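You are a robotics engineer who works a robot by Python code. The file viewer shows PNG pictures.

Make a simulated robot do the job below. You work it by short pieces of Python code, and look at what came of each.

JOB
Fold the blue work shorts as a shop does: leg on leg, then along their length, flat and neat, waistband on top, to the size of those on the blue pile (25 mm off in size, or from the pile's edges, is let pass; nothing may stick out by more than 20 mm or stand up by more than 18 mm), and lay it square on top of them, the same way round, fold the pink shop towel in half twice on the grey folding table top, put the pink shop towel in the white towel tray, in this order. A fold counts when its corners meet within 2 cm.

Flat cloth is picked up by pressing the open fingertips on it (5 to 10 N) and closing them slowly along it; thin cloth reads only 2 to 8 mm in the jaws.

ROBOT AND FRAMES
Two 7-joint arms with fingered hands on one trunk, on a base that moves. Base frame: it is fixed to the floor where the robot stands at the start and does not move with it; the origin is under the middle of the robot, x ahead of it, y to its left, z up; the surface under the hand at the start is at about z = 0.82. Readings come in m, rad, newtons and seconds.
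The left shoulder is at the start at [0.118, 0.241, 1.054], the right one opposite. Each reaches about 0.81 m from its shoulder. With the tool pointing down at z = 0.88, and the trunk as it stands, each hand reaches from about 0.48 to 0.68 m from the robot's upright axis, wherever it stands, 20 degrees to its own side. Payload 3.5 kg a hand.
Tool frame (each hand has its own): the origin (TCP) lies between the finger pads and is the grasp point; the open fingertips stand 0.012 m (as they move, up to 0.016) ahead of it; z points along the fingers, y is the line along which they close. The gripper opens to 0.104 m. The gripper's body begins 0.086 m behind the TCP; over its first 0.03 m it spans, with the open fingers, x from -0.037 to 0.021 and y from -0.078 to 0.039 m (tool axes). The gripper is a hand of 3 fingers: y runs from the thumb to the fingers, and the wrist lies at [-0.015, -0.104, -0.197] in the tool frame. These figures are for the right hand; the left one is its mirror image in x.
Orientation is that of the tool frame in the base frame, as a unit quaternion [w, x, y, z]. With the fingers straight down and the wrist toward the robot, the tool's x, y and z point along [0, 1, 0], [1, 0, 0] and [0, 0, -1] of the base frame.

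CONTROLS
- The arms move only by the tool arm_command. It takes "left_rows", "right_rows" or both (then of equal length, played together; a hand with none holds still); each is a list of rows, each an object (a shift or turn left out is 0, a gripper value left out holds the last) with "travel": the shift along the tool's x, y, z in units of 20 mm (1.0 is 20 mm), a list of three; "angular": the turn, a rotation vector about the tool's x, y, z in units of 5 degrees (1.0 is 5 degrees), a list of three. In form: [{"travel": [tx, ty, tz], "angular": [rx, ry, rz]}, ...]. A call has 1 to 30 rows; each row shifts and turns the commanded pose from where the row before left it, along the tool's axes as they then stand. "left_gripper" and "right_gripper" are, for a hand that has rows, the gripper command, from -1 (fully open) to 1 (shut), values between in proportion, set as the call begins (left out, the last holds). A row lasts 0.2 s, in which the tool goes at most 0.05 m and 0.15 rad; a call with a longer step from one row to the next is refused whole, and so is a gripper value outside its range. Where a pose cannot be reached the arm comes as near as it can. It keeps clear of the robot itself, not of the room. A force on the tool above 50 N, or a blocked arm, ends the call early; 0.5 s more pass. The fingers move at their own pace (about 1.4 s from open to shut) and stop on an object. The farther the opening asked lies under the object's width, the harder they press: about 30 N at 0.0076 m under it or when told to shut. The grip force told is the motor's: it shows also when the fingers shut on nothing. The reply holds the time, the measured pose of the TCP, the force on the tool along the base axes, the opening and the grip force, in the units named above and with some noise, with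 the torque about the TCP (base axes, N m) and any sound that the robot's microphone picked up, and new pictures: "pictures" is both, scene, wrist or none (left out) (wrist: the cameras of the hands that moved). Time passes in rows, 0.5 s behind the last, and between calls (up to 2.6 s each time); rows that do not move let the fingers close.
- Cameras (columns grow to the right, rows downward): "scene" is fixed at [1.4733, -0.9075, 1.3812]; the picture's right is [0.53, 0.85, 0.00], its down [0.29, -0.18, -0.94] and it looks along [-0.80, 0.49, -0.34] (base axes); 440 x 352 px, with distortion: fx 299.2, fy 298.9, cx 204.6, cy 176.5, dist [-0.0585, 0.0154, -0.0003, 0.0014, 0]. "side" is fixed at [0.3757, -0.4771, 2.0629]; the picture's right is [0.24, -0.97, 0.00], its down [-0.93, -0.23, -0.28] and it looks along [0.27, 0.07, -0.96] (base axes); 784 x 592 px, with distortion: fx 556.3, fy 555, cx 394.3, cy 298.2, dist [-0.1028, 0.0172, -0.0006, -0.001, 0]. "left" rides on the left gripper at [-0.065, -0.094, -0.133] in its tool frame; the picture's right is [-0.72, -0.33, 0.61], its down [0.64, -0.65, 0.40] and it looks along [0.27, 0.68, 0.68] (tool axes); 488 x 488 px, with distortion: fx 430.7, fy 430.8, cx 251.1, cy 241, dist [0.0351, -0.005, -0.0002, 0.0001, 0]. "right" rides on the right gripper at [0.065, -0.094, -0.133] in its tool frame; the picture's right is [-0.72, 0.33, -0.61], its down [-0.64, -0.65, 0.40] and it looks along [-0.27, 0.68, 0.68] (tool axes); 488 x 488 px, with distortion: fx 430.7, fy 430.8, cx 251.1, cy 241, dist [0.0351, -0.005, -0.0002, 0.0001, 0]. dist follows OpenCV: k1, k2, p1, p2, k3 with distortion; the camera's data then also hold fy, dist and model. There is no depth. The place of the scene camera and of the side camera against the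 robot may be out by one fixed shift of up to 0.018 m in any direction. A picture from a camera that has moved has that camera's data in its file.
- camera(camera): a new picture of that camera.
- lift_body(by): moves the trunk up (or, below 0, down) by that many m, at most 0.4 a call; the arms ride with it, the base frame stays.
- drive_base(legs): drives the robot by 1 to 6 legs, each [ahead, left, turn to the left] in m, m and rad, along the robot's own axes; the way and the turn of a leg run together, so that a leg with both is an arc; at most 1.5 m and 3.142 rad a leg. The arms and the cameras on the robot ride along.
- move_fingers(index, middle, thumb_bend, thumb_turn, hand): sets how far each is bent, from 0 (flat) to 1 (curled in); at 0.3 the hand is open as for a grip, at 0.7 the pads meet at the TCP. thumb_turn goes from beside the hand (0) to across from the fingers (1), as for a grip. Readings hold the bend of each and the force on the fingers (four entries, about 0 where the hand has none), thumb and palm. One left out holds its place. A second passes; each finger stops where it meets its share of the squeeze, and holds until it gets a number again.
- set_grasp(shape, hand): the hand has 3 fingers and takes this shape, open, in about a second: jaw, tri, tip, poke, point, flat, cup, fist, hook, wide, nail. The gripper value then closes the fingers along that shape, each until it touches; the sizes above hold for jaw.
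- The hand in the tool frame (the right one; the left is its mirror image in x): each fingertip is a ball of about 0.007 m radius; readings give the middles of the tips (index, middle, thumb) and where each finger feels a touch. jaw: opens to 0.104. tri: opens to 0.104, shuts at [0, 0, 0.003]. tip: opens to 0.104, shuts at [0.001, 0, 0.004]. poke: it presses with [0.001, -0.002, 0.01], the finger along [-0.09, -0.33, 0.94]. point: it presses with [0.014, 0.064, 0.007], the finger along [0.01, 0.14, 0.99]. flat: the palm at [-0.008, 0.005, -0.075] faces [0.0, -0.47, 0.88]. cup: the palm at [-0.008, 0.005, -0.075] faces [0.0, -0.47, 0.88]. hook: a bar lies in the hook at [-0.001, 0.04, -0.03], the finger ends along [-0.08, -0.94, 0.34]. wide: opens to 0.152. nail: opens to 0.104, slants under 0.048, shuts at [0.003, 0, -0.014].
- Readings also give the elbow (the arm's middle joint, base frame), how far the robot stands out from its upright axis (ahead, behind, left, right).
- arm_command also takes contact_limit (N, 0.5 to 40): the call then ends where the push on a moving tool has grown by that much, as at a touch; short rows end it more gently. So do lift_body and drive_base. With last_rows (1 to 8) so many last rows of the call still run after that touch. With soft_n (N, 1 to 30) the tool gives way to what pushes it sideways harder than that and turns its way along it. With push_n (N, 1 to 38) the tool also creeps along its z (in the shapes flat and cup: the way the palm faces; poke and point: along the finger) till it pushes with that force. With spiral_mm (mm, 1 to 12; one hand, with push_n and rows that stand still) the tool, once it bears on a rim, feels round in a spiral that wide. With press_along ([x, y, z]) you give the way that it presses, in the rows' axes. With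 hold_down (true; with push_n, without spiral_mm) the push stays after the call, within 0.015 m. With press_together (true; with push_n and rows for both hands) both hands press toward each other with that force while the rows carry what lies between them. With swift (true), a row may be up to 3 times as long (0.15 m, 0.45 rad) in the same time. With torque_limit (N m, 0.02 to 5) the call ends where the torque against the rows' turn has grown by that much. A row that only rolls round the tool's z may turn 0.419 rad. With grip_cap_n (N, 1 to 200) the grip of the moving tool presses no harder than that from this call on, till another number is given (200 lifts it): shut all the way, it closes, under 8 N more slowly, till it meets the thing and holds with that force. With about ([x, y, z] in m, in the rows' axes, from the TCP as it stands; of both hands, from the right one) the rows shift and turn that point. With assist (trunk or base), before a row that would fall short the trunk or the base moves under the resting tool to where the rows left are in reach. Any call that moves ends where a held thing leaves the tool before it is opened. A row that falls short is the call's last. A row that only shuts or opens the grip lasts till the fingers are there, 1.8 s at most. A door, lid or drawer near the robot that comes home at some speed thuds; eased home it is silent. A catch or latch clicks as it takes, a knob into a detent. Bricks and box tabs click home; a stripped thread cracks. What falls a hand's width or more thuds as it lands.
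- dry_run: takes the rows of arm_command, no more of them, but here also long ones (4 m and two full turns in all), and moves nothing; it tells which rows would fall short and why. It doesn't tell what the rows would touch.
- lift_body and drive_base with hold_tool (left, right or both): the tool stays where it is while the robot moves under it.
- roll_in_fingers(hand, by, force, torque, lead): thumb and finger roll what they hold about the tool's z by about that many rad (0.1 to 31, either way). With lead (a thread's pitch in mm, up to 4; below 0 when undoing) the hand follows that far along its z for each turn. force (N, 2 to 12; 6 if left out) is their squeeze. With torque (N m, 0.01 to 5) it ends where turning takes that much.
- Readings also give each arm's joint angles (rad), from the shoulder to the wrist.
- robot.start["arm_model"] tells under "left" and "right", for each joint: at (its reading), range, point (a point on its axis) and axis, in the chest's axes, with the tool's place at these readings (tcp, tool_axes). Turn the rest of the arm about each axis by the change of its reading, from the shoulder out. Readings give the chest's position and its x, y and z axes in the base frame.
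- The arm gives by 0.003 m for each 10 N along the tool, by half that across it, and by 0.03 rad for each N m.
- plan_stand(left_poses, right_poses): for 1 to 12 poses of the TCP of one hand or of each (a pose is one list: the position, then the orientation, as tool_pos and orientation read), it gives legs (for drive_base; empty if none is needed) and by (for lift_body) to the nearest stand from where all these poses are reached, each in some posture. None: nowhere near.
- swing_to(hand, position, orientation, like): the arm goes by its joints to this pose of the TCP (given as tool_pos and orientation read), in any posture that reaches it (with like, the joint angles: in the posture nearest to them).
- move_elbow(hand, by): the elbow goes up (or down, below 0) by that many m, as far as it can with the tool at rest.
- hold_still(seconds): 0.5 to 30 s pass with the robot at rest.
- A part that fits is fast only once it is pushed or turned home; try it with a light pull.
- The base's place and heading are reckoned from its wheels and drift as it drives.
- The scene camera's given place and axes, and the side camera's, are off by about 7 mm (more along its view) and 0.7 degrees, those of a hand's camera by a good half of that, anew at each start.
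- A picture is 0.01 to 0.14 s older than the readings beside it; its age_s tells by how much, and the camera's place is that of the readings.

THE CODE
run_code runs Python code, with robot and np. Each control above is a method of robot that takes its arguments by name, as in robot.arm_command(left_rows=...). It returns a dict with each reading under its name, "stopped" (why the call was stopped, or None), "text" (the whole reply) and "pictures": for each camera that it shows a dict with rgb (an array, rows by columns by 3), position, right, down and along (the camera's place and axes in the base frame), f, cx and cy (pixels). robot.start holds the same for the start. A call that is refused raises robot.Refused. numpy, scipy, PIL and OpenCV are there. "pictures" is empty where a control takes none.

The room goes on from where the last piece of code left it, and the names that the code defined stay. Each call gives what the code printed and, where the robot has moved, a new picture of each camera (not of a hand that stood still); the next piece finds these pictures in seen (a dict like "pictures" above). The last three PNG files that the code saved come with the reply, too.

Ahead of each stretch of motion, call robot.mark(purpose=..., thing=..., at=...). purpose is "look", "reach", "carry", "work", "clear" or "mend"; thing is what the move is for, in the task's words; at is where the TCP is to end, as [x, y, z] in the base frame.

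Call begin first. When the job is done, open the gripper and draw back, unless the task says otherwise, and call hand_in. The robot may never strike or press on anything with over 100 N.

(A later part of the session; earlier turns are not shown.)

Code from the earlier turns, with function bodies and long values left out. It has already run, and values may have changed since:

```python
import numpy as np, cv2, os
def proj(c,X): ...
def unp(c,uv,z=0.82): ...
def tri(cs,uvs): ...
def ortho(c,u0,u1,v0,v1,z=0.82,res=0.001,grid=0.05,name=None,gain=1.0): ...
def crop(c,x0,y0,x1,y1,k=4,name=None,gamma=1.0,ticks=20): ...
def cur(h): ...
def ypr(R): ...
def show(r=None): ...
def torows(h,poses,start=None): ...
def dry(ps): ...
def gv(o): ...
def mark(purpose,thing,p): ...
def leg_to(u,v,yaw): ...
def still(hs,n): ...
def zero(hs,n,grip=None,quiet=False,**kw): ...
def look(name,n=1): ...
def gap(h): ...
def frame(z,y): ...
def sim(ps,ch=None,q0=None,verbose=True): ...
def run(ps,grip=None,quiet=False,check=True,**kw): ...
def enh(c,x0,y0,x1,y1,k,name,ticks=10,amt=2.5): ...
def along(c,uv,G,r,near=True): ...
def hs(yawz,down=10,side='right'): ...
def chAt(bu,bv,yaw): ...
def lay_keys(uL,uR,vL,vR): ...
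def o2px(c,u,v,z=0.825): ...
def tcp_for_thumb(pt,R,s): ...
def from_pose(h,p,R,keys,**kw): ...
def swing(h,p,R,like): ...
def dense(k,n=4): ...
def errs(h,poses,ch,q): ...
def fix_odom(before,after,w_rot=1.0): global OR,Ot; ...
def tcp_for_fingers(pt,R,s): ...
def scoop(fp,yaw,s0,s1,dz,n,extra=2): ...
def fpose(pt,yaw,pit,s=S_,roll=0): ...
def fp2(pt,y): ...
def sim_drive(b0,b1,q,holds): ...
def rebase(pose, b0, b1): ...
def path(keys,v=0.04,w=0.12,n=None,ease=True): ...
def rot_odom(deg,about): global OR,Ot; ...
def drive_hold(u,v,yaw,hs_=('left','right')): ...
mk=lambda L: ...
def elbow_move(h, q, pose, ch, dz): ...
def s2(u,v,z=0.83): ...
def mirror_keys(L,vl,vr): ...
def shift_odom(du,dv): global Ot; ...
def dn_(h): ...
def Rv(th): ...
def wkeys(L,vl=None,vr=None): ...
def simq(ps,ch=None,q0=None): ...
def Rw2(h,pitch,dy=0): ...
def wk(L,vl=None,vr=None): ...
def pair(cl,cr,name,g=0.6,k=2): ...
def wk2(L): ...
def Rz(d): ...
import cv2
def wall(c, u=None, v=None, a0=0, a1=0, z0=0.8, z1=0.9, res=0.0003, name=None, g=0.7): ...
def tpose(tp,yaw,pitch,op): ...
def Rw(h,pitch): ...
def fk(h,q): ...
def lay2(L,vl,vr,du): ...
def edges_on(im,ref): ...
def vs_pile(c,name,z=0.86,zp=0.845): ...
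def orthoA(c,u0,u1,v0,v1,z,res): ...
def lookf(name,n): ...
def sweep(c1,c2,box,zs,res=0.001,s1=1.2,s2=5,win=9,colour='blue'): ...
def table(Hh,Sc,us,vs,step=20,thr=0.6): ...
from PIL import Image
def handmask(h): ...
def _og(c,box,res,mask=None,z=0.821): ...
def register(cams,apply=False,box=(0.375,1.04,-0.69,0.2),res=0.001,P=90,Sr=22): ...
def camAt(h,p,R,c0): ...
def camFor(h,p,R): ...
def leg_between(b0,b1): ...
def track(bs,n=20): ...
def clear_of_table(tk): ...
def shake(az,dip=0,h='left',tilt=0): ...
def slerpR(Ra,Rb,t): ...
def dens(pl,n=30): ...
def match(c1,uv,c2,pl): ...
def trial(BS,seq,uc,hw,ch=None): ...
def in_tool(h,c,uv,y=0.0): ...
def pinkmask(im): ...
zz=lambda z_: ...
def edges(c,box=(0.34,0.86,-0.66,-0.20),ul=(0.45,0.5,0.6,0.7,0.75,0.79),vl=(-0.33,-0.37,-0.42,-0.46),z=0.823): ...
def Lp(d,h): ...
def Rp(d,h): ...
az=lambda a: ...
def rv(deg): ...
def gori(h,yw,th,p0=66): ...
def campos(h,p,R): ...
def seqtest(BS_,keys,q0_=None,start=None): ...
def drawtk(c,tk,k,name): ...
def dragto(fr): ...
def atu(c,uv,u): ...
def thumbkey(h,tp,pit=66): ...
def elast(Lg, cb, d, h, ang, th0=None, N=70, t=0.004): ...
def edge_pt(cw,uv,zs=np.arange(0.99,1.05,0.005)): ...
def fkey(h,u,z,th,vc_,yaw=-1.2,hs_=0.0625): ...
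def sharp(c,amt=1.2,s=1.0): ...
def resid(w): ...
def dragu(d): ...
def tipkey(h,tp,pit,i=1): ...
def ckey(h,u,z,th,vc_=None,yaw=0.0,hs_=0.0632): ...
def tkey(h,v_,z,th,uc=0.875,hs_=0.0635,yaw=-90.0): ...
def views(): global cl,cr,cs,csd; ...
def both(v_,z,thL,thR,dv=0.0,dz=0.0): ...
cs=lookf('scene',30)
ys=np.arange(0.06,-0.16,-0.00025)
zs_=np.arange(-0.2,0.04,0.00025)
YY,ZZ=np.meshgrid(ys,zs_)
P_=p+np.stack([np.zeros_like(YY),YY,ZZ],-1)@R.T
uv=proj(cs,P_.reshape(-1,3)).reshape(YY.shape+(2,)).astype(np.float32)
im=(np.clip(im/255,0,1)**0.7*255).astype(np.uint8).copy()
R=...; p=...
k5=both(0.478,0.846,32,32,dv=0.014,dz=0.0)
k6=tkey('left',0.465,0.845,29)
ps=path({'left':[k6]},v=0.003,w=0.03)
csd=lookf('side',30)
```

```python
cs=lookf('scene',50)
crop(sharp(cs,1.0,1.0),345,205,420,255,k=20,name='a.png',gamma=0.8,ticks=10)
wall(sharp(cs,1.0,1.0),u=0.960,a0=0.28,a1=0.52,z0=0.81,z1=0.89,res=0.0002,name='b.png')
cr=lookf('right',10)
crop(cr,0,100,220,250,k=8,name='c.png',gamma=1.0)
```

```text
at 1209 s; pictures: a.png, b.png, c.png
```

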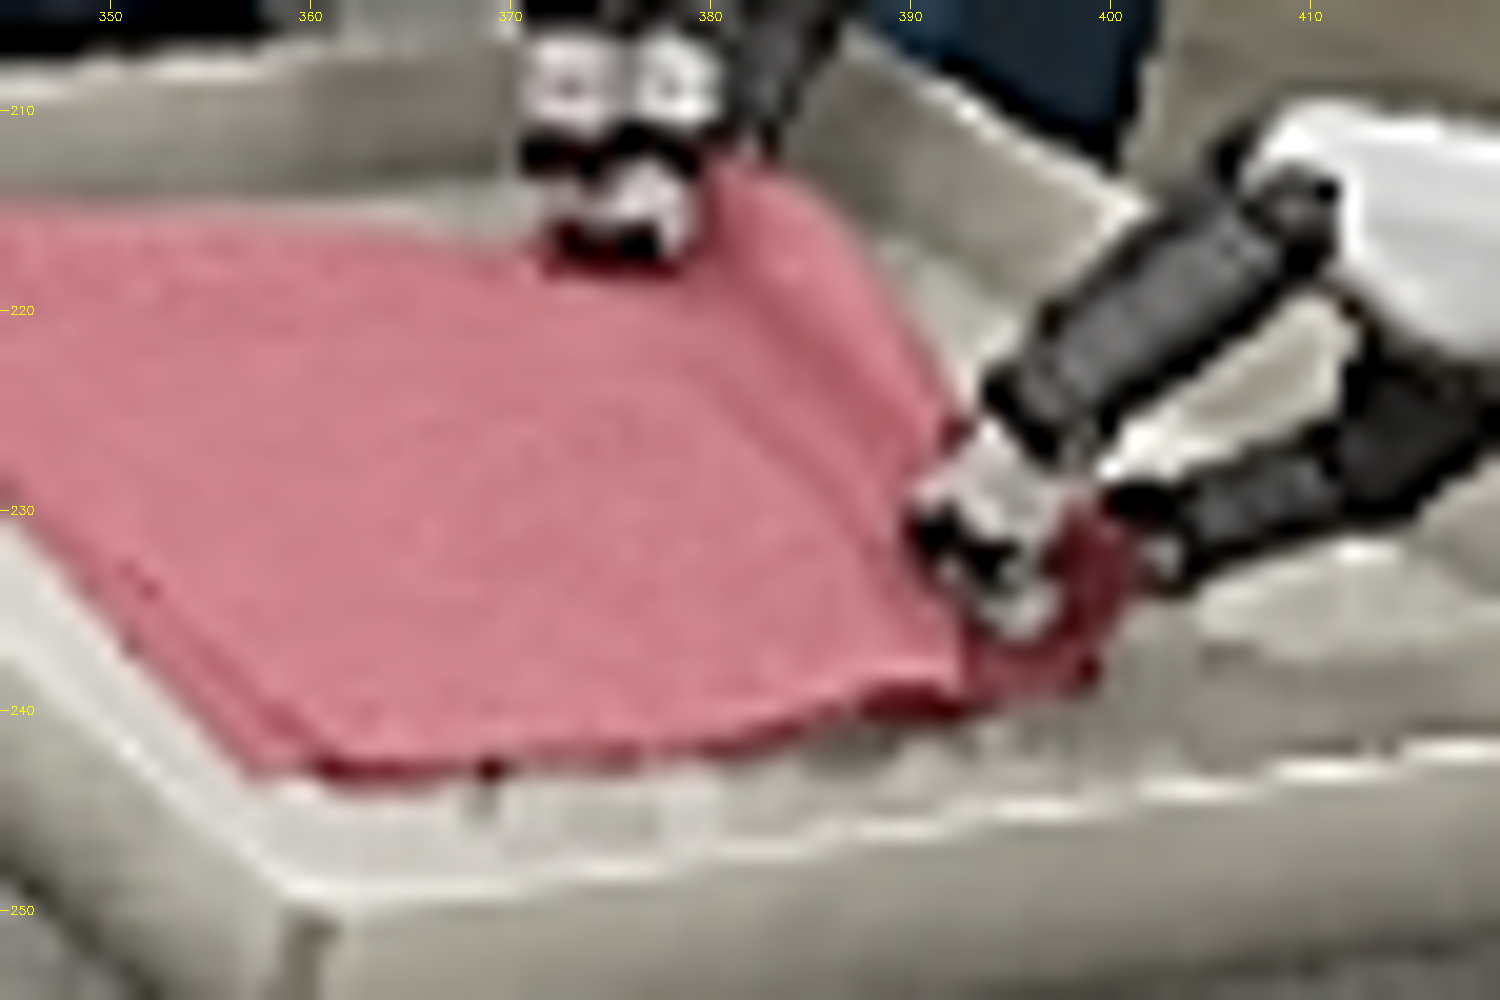

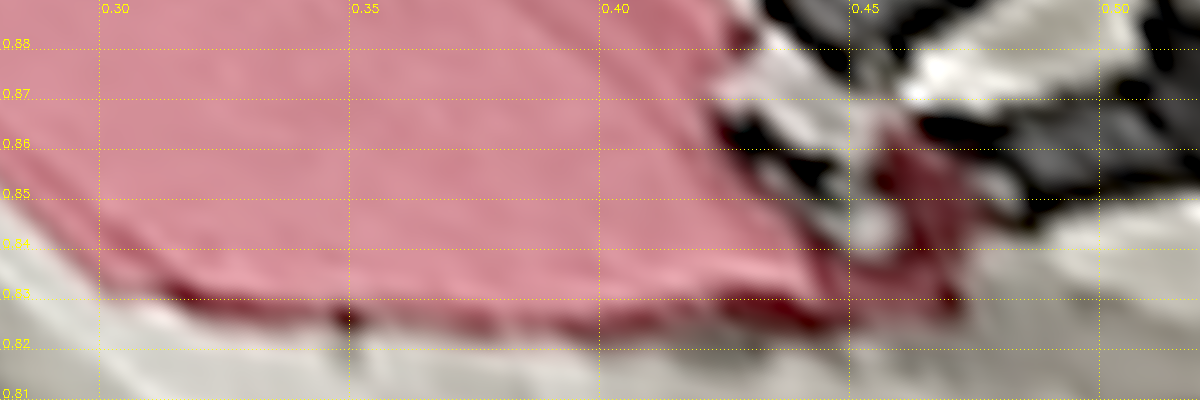

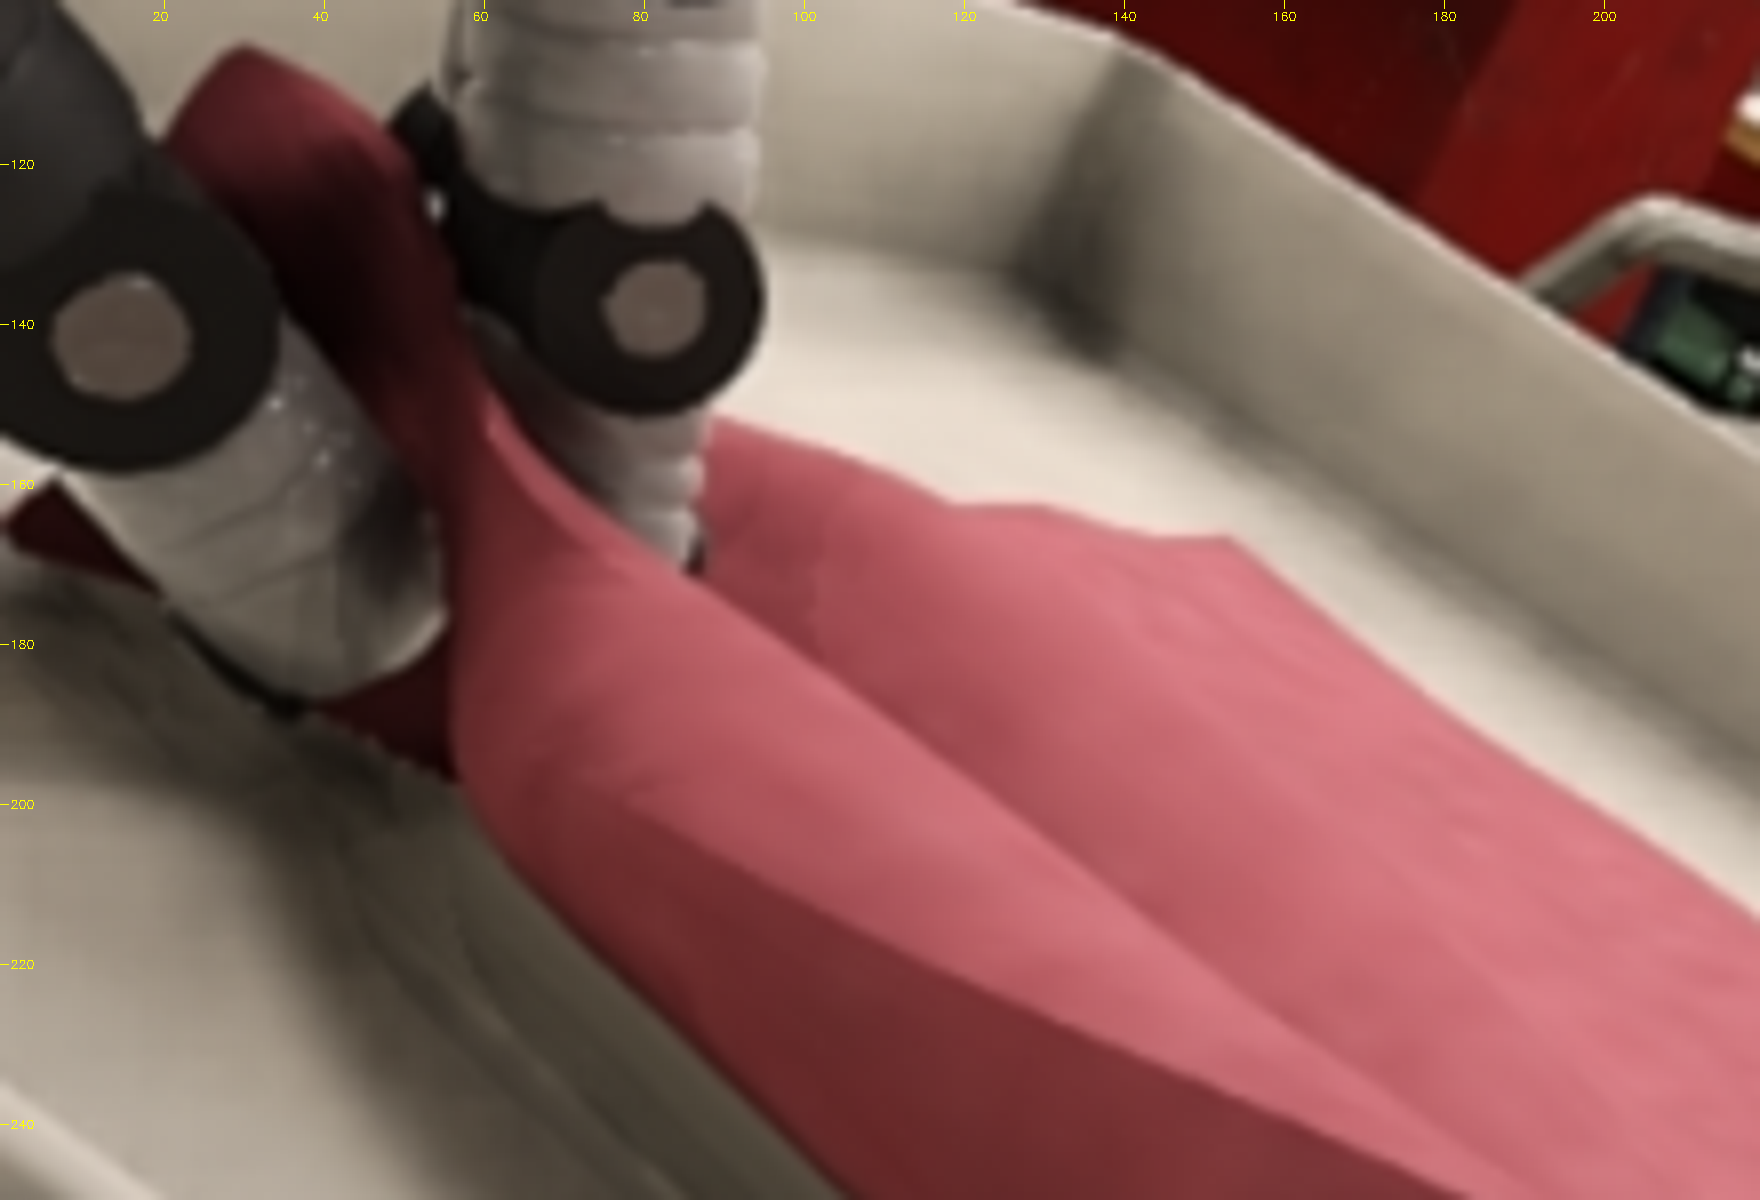

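```python
KU=[both(0.415,0.905,48,38,0.016,0.0),both(0.362,0.962,58,40,0.014,-0.002),both(0.316,1.010,68,39,0.015,-0.003)]
ps=path({h:[k[h] for k in KU] for h in ('left','right')},v=0.014,w=0.07); print(len(ps['left']),simq(ps)[1])
mark('mend','pink shop towel',KU[-1]['left'][0])
run(ps)
views()
csd=lookf('side',20); cs=lookf('scene',30)
ortho(sharp(csd,1.0,1.0),0.74,1.08,0.22,0.55,z=0.832,res=0.0004,grid=0.02,name='b.png')
crop(sharp(cs,1.0,1.0),305,165,425,265,k=11,name='c.png',gamma=0.8)
```

```text
18 sim left err 0.0 lowest joint over table 0.933 q [ 1.93  0.42 -1.21  1.21  1.45 -1.28  0.73] elbow [1.21 0.59 1.09]
sim right err 0.0003 lowest joint over table 0.9 q [ 1.64  0.58 -1.03  1.81  0.81 -1.12  0.98] elbow [0.49 0.61 1.01]

left [0.9383 0.3155 1.0108] [-101.7   -3.6  -23.1] F [-0.3 -0.5 -0.7] open 0.0 grip 29.9 ff [0.0, 0.1, 0.0, 0.1, 0.0, 0.0] elb [1.21 0.59 1.08]
right [0.8121 0.3309 1.008 ] [-77.2  24.7  16.7] F [ 0.7 -0.3  0.2] open 0.0 grip 30.0 ff [0.0, 0.1, 0.1, 0.1, 0.0, 0.1] elb [0.48 0.61 1.01]
t 1212.6 base [  0.871   0.995 -89.741] chest [0.87   0.8926 1.0565]
at 1214 s; pictures: scene, right, left, side, a.png, b.png, c.png
```

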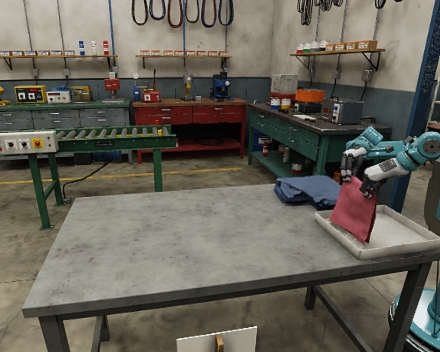

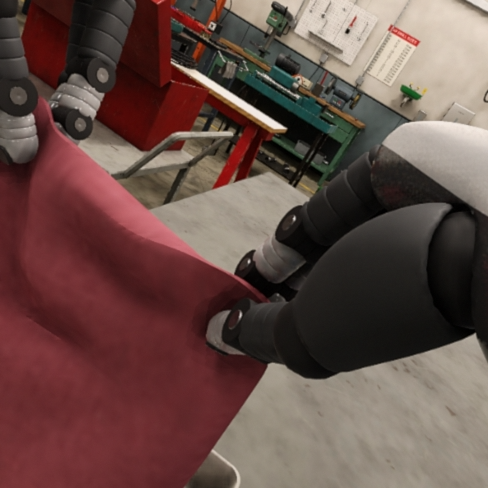

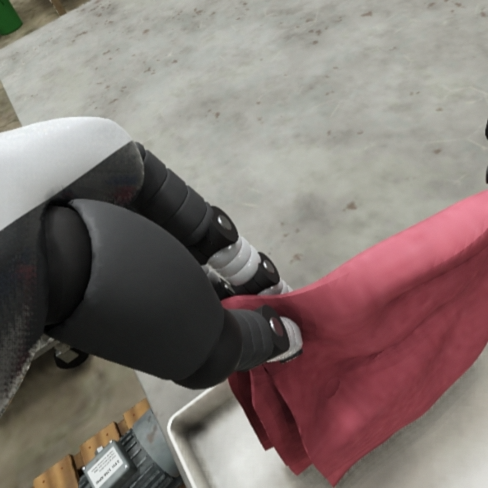

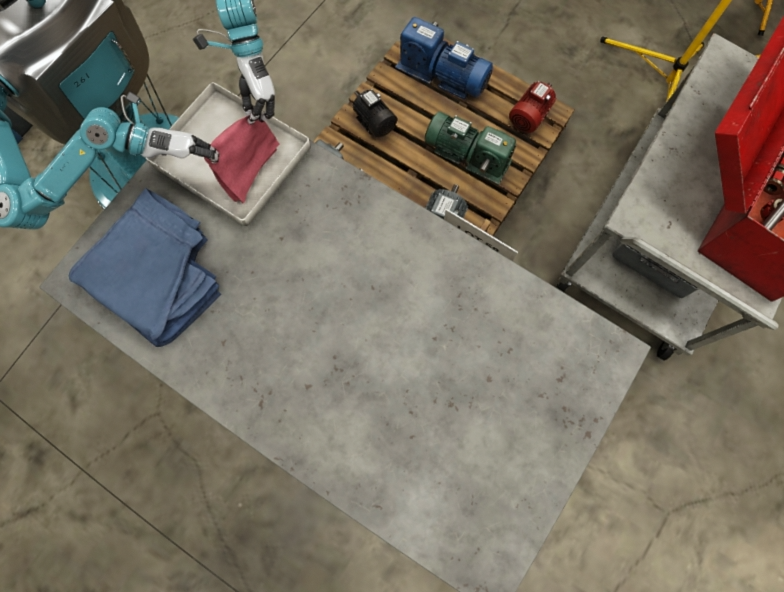

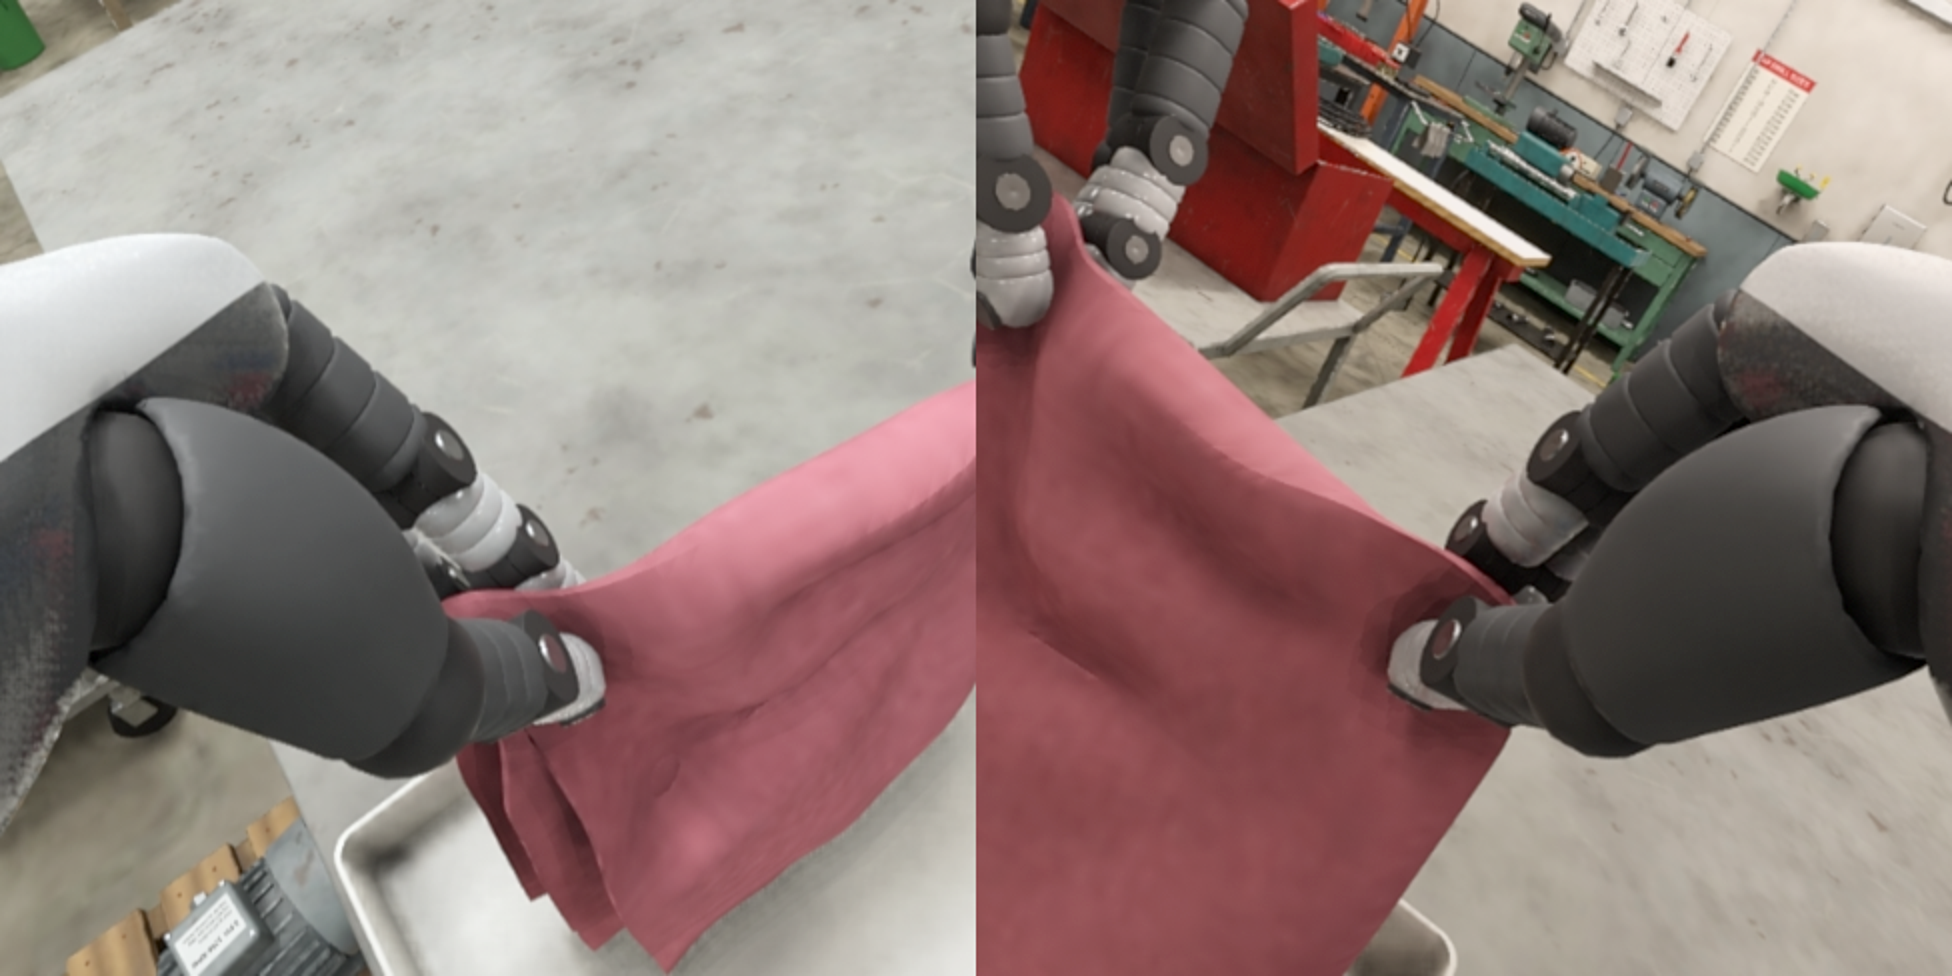

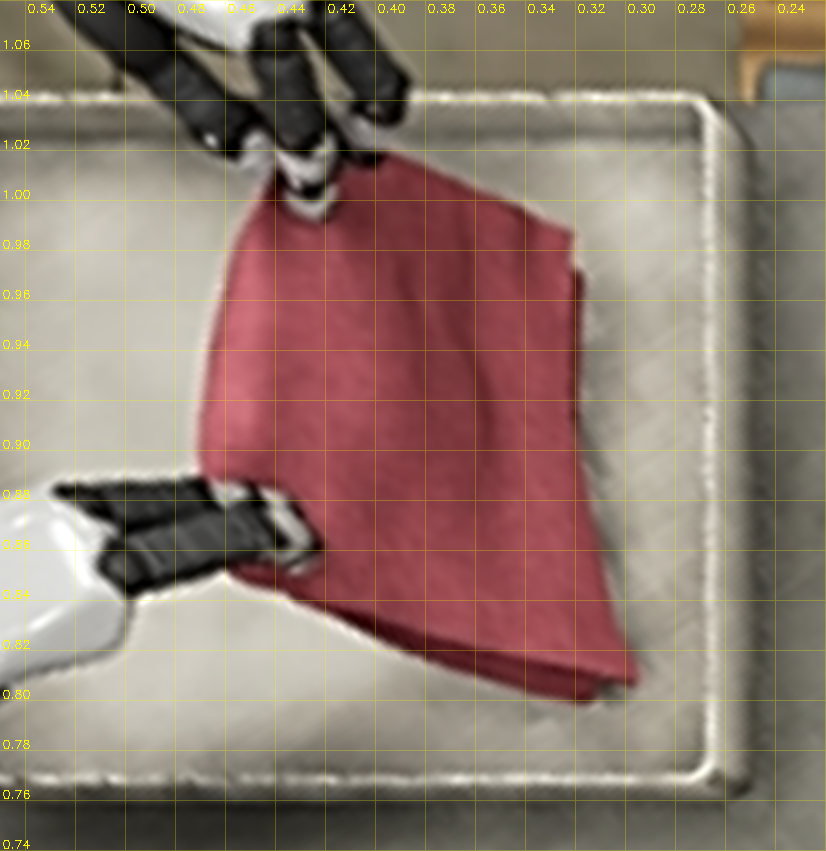

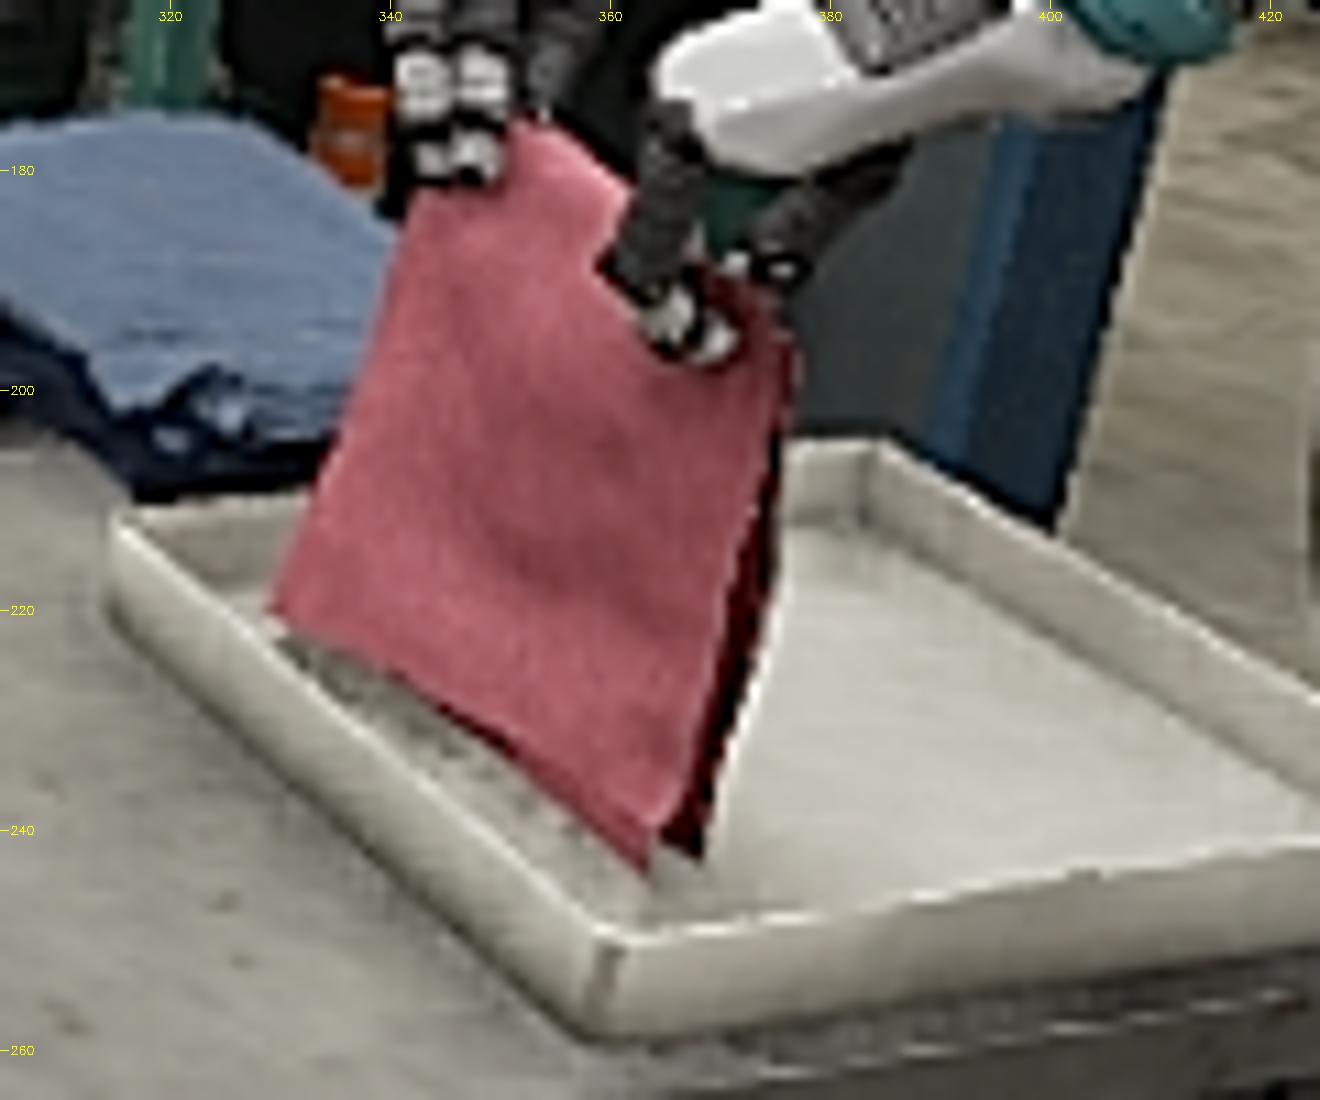

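```python
cl=lookf('left',12); cs=lookf('scene',50); csd=lookf('side',30)
crop(cl,215,360,375,488,k=9,name='a.png',gamma=0.6,ticks=10)
crop(sharp(cs,1.0,1.0),350,220,385,255,k=28,name='b.png',gamma=0.6,ticks=5)
p=proj(csd,np.array([[0.975,0.315,0.84]]))[0]; x_,y_=int(p[0]),int(p[1])
crop(sharp(csd,1.0,1.0),x_-20,y_-20,x_+15,y_+15,k=28,name='c.png',gamma=0.7,ticks=5)
```

```text
at 1214 s; pictures: a.png, b.png, c.png
```

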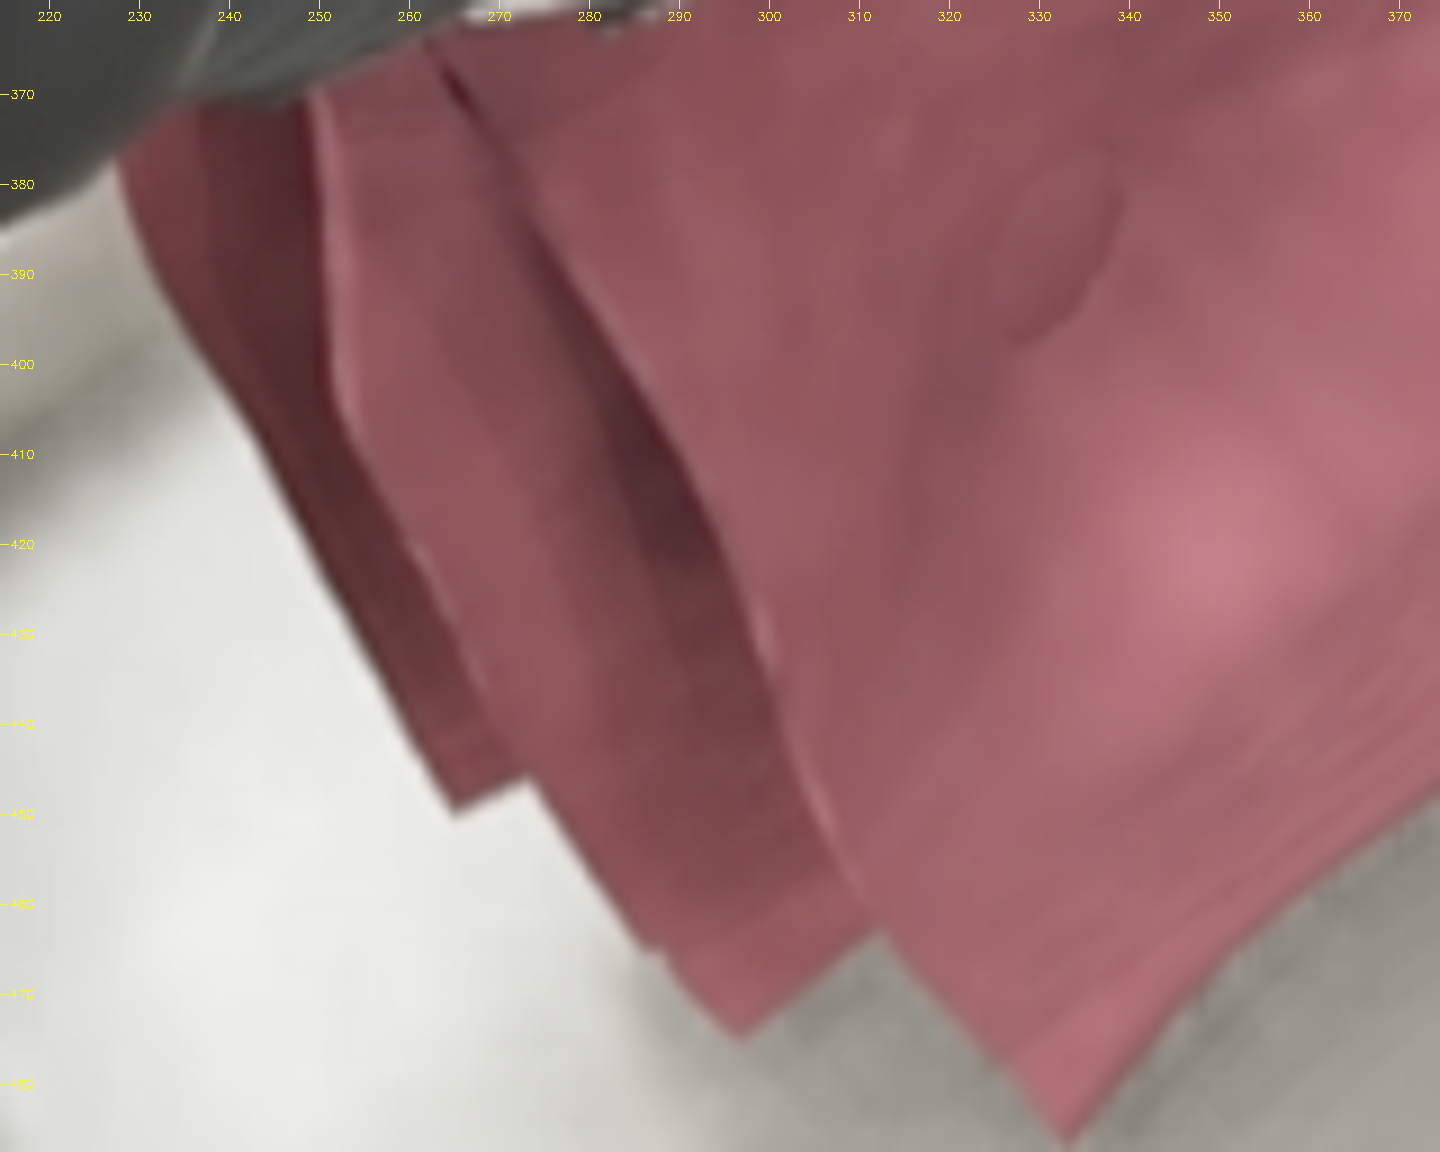

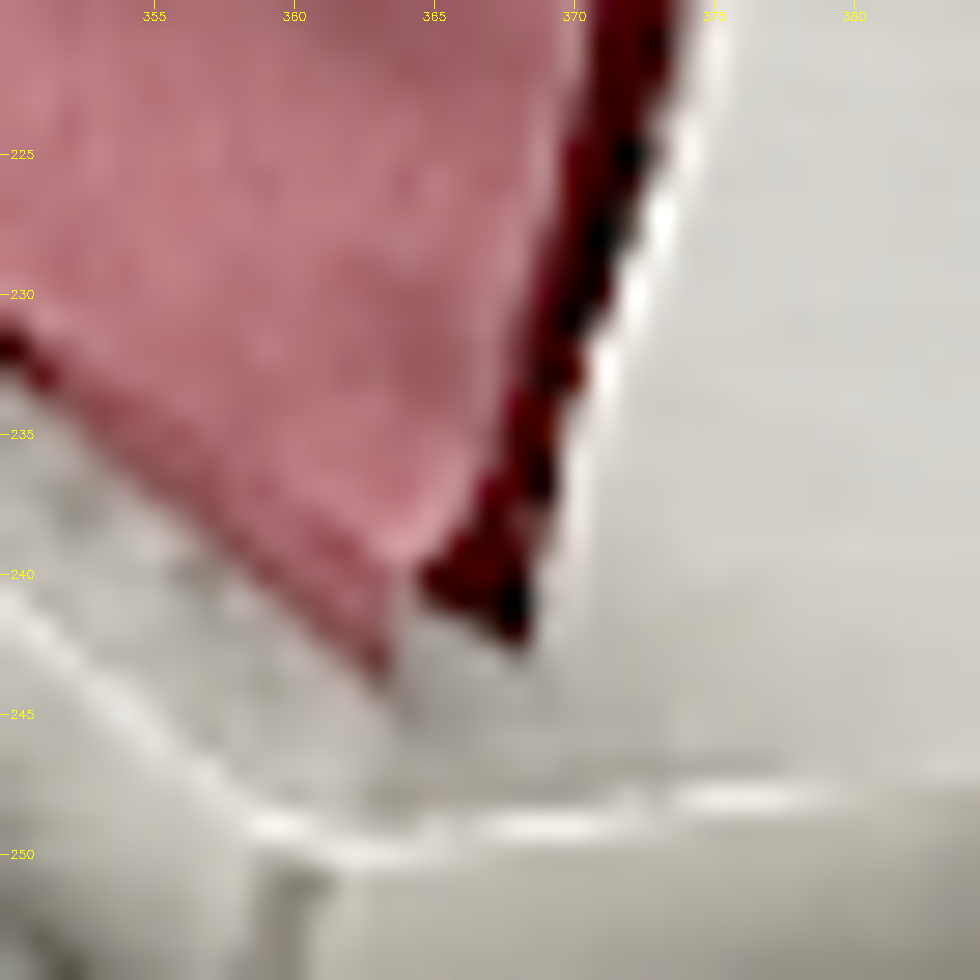

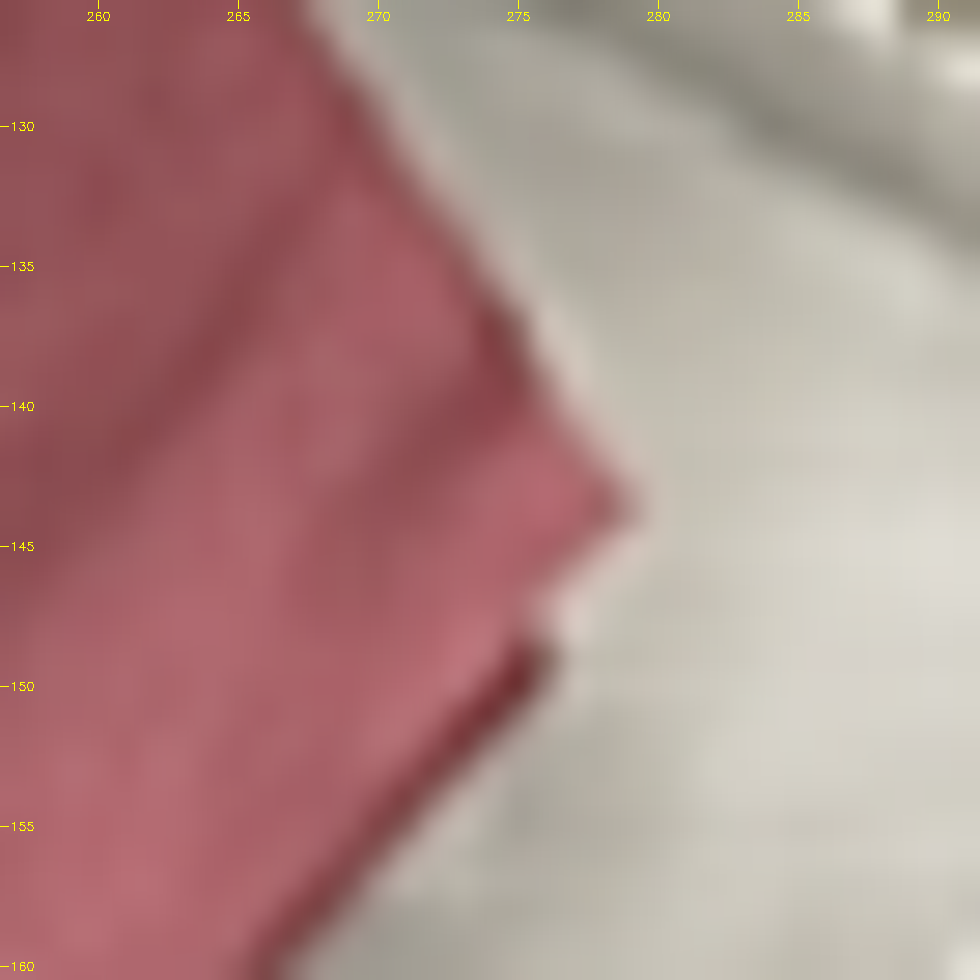

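```python
A_=tri([cl,csd,cs],[(265,450.5),(279.7,143.6),(364.3,239.8)]); print('A',A_[0].round(4),A_[1])
B_=tri([cl,csd,cs],[(297,475.5),(277,148.7),(363.3,244.8)]); print('B',B_[0].round(4),B_[1])
C_=tri([cl,cs],[(286.5,465.5),(368.3,243)]); print('C?',C_[0].round(4),C_[1])
C2_=tri([cl,cs],[(297,475.5),(368.3,243)]); print('C2?',C2_[0].round(4),C2_[1])
D_=tri([cl,cs],[(333,487.5),(368.3,243)]); print('D?',D_[0].round(4),D_[1])
B2_=tri([cl,csd,cs],[(286.5,465.5),(277,148.7),(363.3,244.8)]); print('B2',B2_[0].round(4),B2_[1])
for nm,uv in (('p265',(265,450.5)),('p286',(286.5,465.5)),('p297',(297,475.5)),('p333',(333,487.5))):
    print(nm,[unp(cl,np.array([uv],float),z_)[0].round(4) for z_ in (0.83,0.835,0.84,0.85)])
print('left cam',cl['position'].round(3))
```

```text
A [0.9795 0.3089 0.8551] [0.0011, 0.001, 0.0009]
B [0.972  0.322  0.8272] [0.0052, 0.0036, 0.0046]
C? [0.977  0.3246 0.8421] [0.0037, 0.0037]
C2? [0.9734 0.3309 0.8379] [0.0016, 0.0016]
D? [0.9579 0.3469 0.8258] [0.0009, 0.0009]
B2 [0.9734 0.3176 0.8308] [0.0023, 0.0003, 0.0021]
p265 [array([0.9825, 0.3022, 0.83  ]), array([0.982 , 0.3038, 0.835 ]), array([0.9816, 0.3053, 0.84  ]), array([0.9806, 0.3083, 0.85  ])]
p286 [array([0.9752, 0.3189, 0.83  ]), array([0.9748, 0.3202, 0.835 ]), array([0.9745, 0.3215, 0.84  ]), array([0.9738, 0.324 , 0.85  ])]
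p297 [array([0.9727, 0.328 , 0.83  ]), array([0.9724, 0.3291, 0.835 ]), array([0.9721, 0.3302, 0.84  ]), array([0.9714, 0.3325, 0.85  ])]
p333 [array([0.9571, 0.347 , 0.83  ]), array([0.957 , 0.3479, 0.835 ]), array([0.957 , 0.3487, 0.84  ]), array([0.9568, 0.3504, 0.85  ])]
left cam [0.952 0.402 1.158]
at 1214 s; pictures: none, as the robot has not moved
```

```python
for v_,z_,th in ((0.316,1.012,84),(0.325,1.012,84),(0.33,1.012,88),(0.325,0.99,82),(0.34,0.97,78)):
    k=tkey('left',v_,z_,th)
    ps=path({'left':[k]},v=0.014,w=0.07)
    d=robot.dry_run(left_rows=torows('left',ps['left']))
    print(v_,z_,th,d['text'].split('\n')[0][:200],'|',simq(ps)[1].strip())
```

```text
0.316 1.012 84 every row is in reach | sim left err 0.0 lowest joint over table 1.089 q [ 2.01  0.2  -1.2   0.71  1.62 -1.51  0.55] elbow [1.15 0.58 1.11]
0.325 1.012 84 every row is in reach | sim left err 0.0003 lowest joint over table 1.088 q [ 2.    0.25 -1.2   0.81  1.62 -1.5   0.61] elbow [1.16 0.58 1.11]
0.33 1.012 88 every row is in reach | sim left err 0.0 lowest joint over table 1.089 q [ 2.01  0.2  -1.2   0.71  1.65 -1.56  0.57] elbow [1.15 0.58 1.11]
0.325 0.99 82 every row is in reach | sim left err 0.0003 lowest joint over table 1.087 q [ 1.95  0.3  -1.21  0.94  1.59 -1.44  0.65] elbow [1.18 0.58 1.09]
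0.34 0.97 78 every row is in reach | sim left err 0.0002 lowest joint over table 1.07 q [ 1.88  0.42 -1.23  1.21  1.53 -1.35  0.76] elbow [1.21 0.59 1.07]
at 1214 s; pictures: scene, side
```

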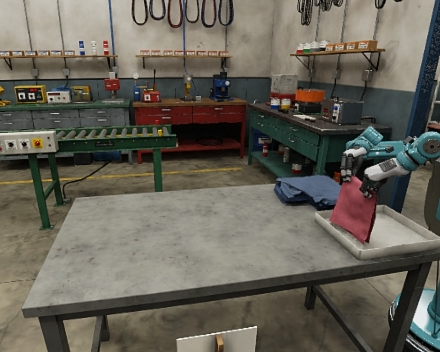

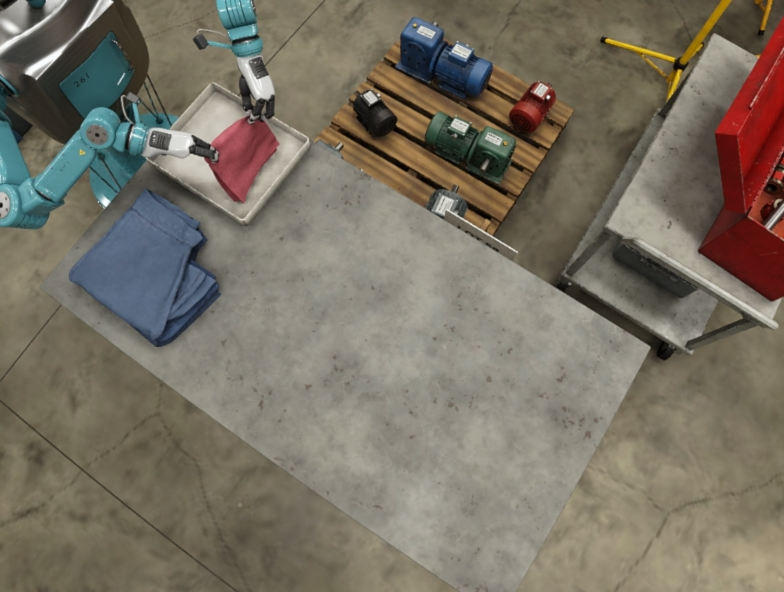

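```python
k=tkey('left',0.312,1.010,84)
mark('mend','pink shop towel',k[0])
ps=path({'left':[k]},v=0.014,w=0.06); print(len(ps['left']))
run(ps)
cl=lookf('left',10); cs=lookf('scene',40); csd=lookf('side',25)
crop(cl,215,330,375,470,k=8,name='a.png',gamma=0.6,ticks=10)
crop(sharp(cs,1.0,1.0),345,185,390,255,k=16,name='b.png',gamma=0.6,ticks=5)
crop(sharp(csd,1.0,1.0),205,110,295,210,k=11,name='c.png',gamma=0.7,ticks=5)
```

```text
6
left [0.9382 0.3143 1.0092] [-101.9  -19.2  -26.5] F [-0.6 -0.5  0.7] open 0.0 grip 30.0 ff [0.0, 0.0, 0.0, 0.0, 0.2, 0.0] elb [1.14 0.58 1.11]
right [0.8122 0.3308 1.008 ] [-77.3  24.8  16.6] F [ 0.6  0.6 -0.6] open 0.0 grip 30.4 ff [0.0, 0.0, 0.0, 0.0, 0.0, 0.0] elb [0.48 0.61 1.01]
t 1215.9 base [  0.871   0.995 -89.741] chest [0.8701 0.8926 1.0565]
at 1216 s; pictures: scene, left, side, a.png, b.png, c.png
```

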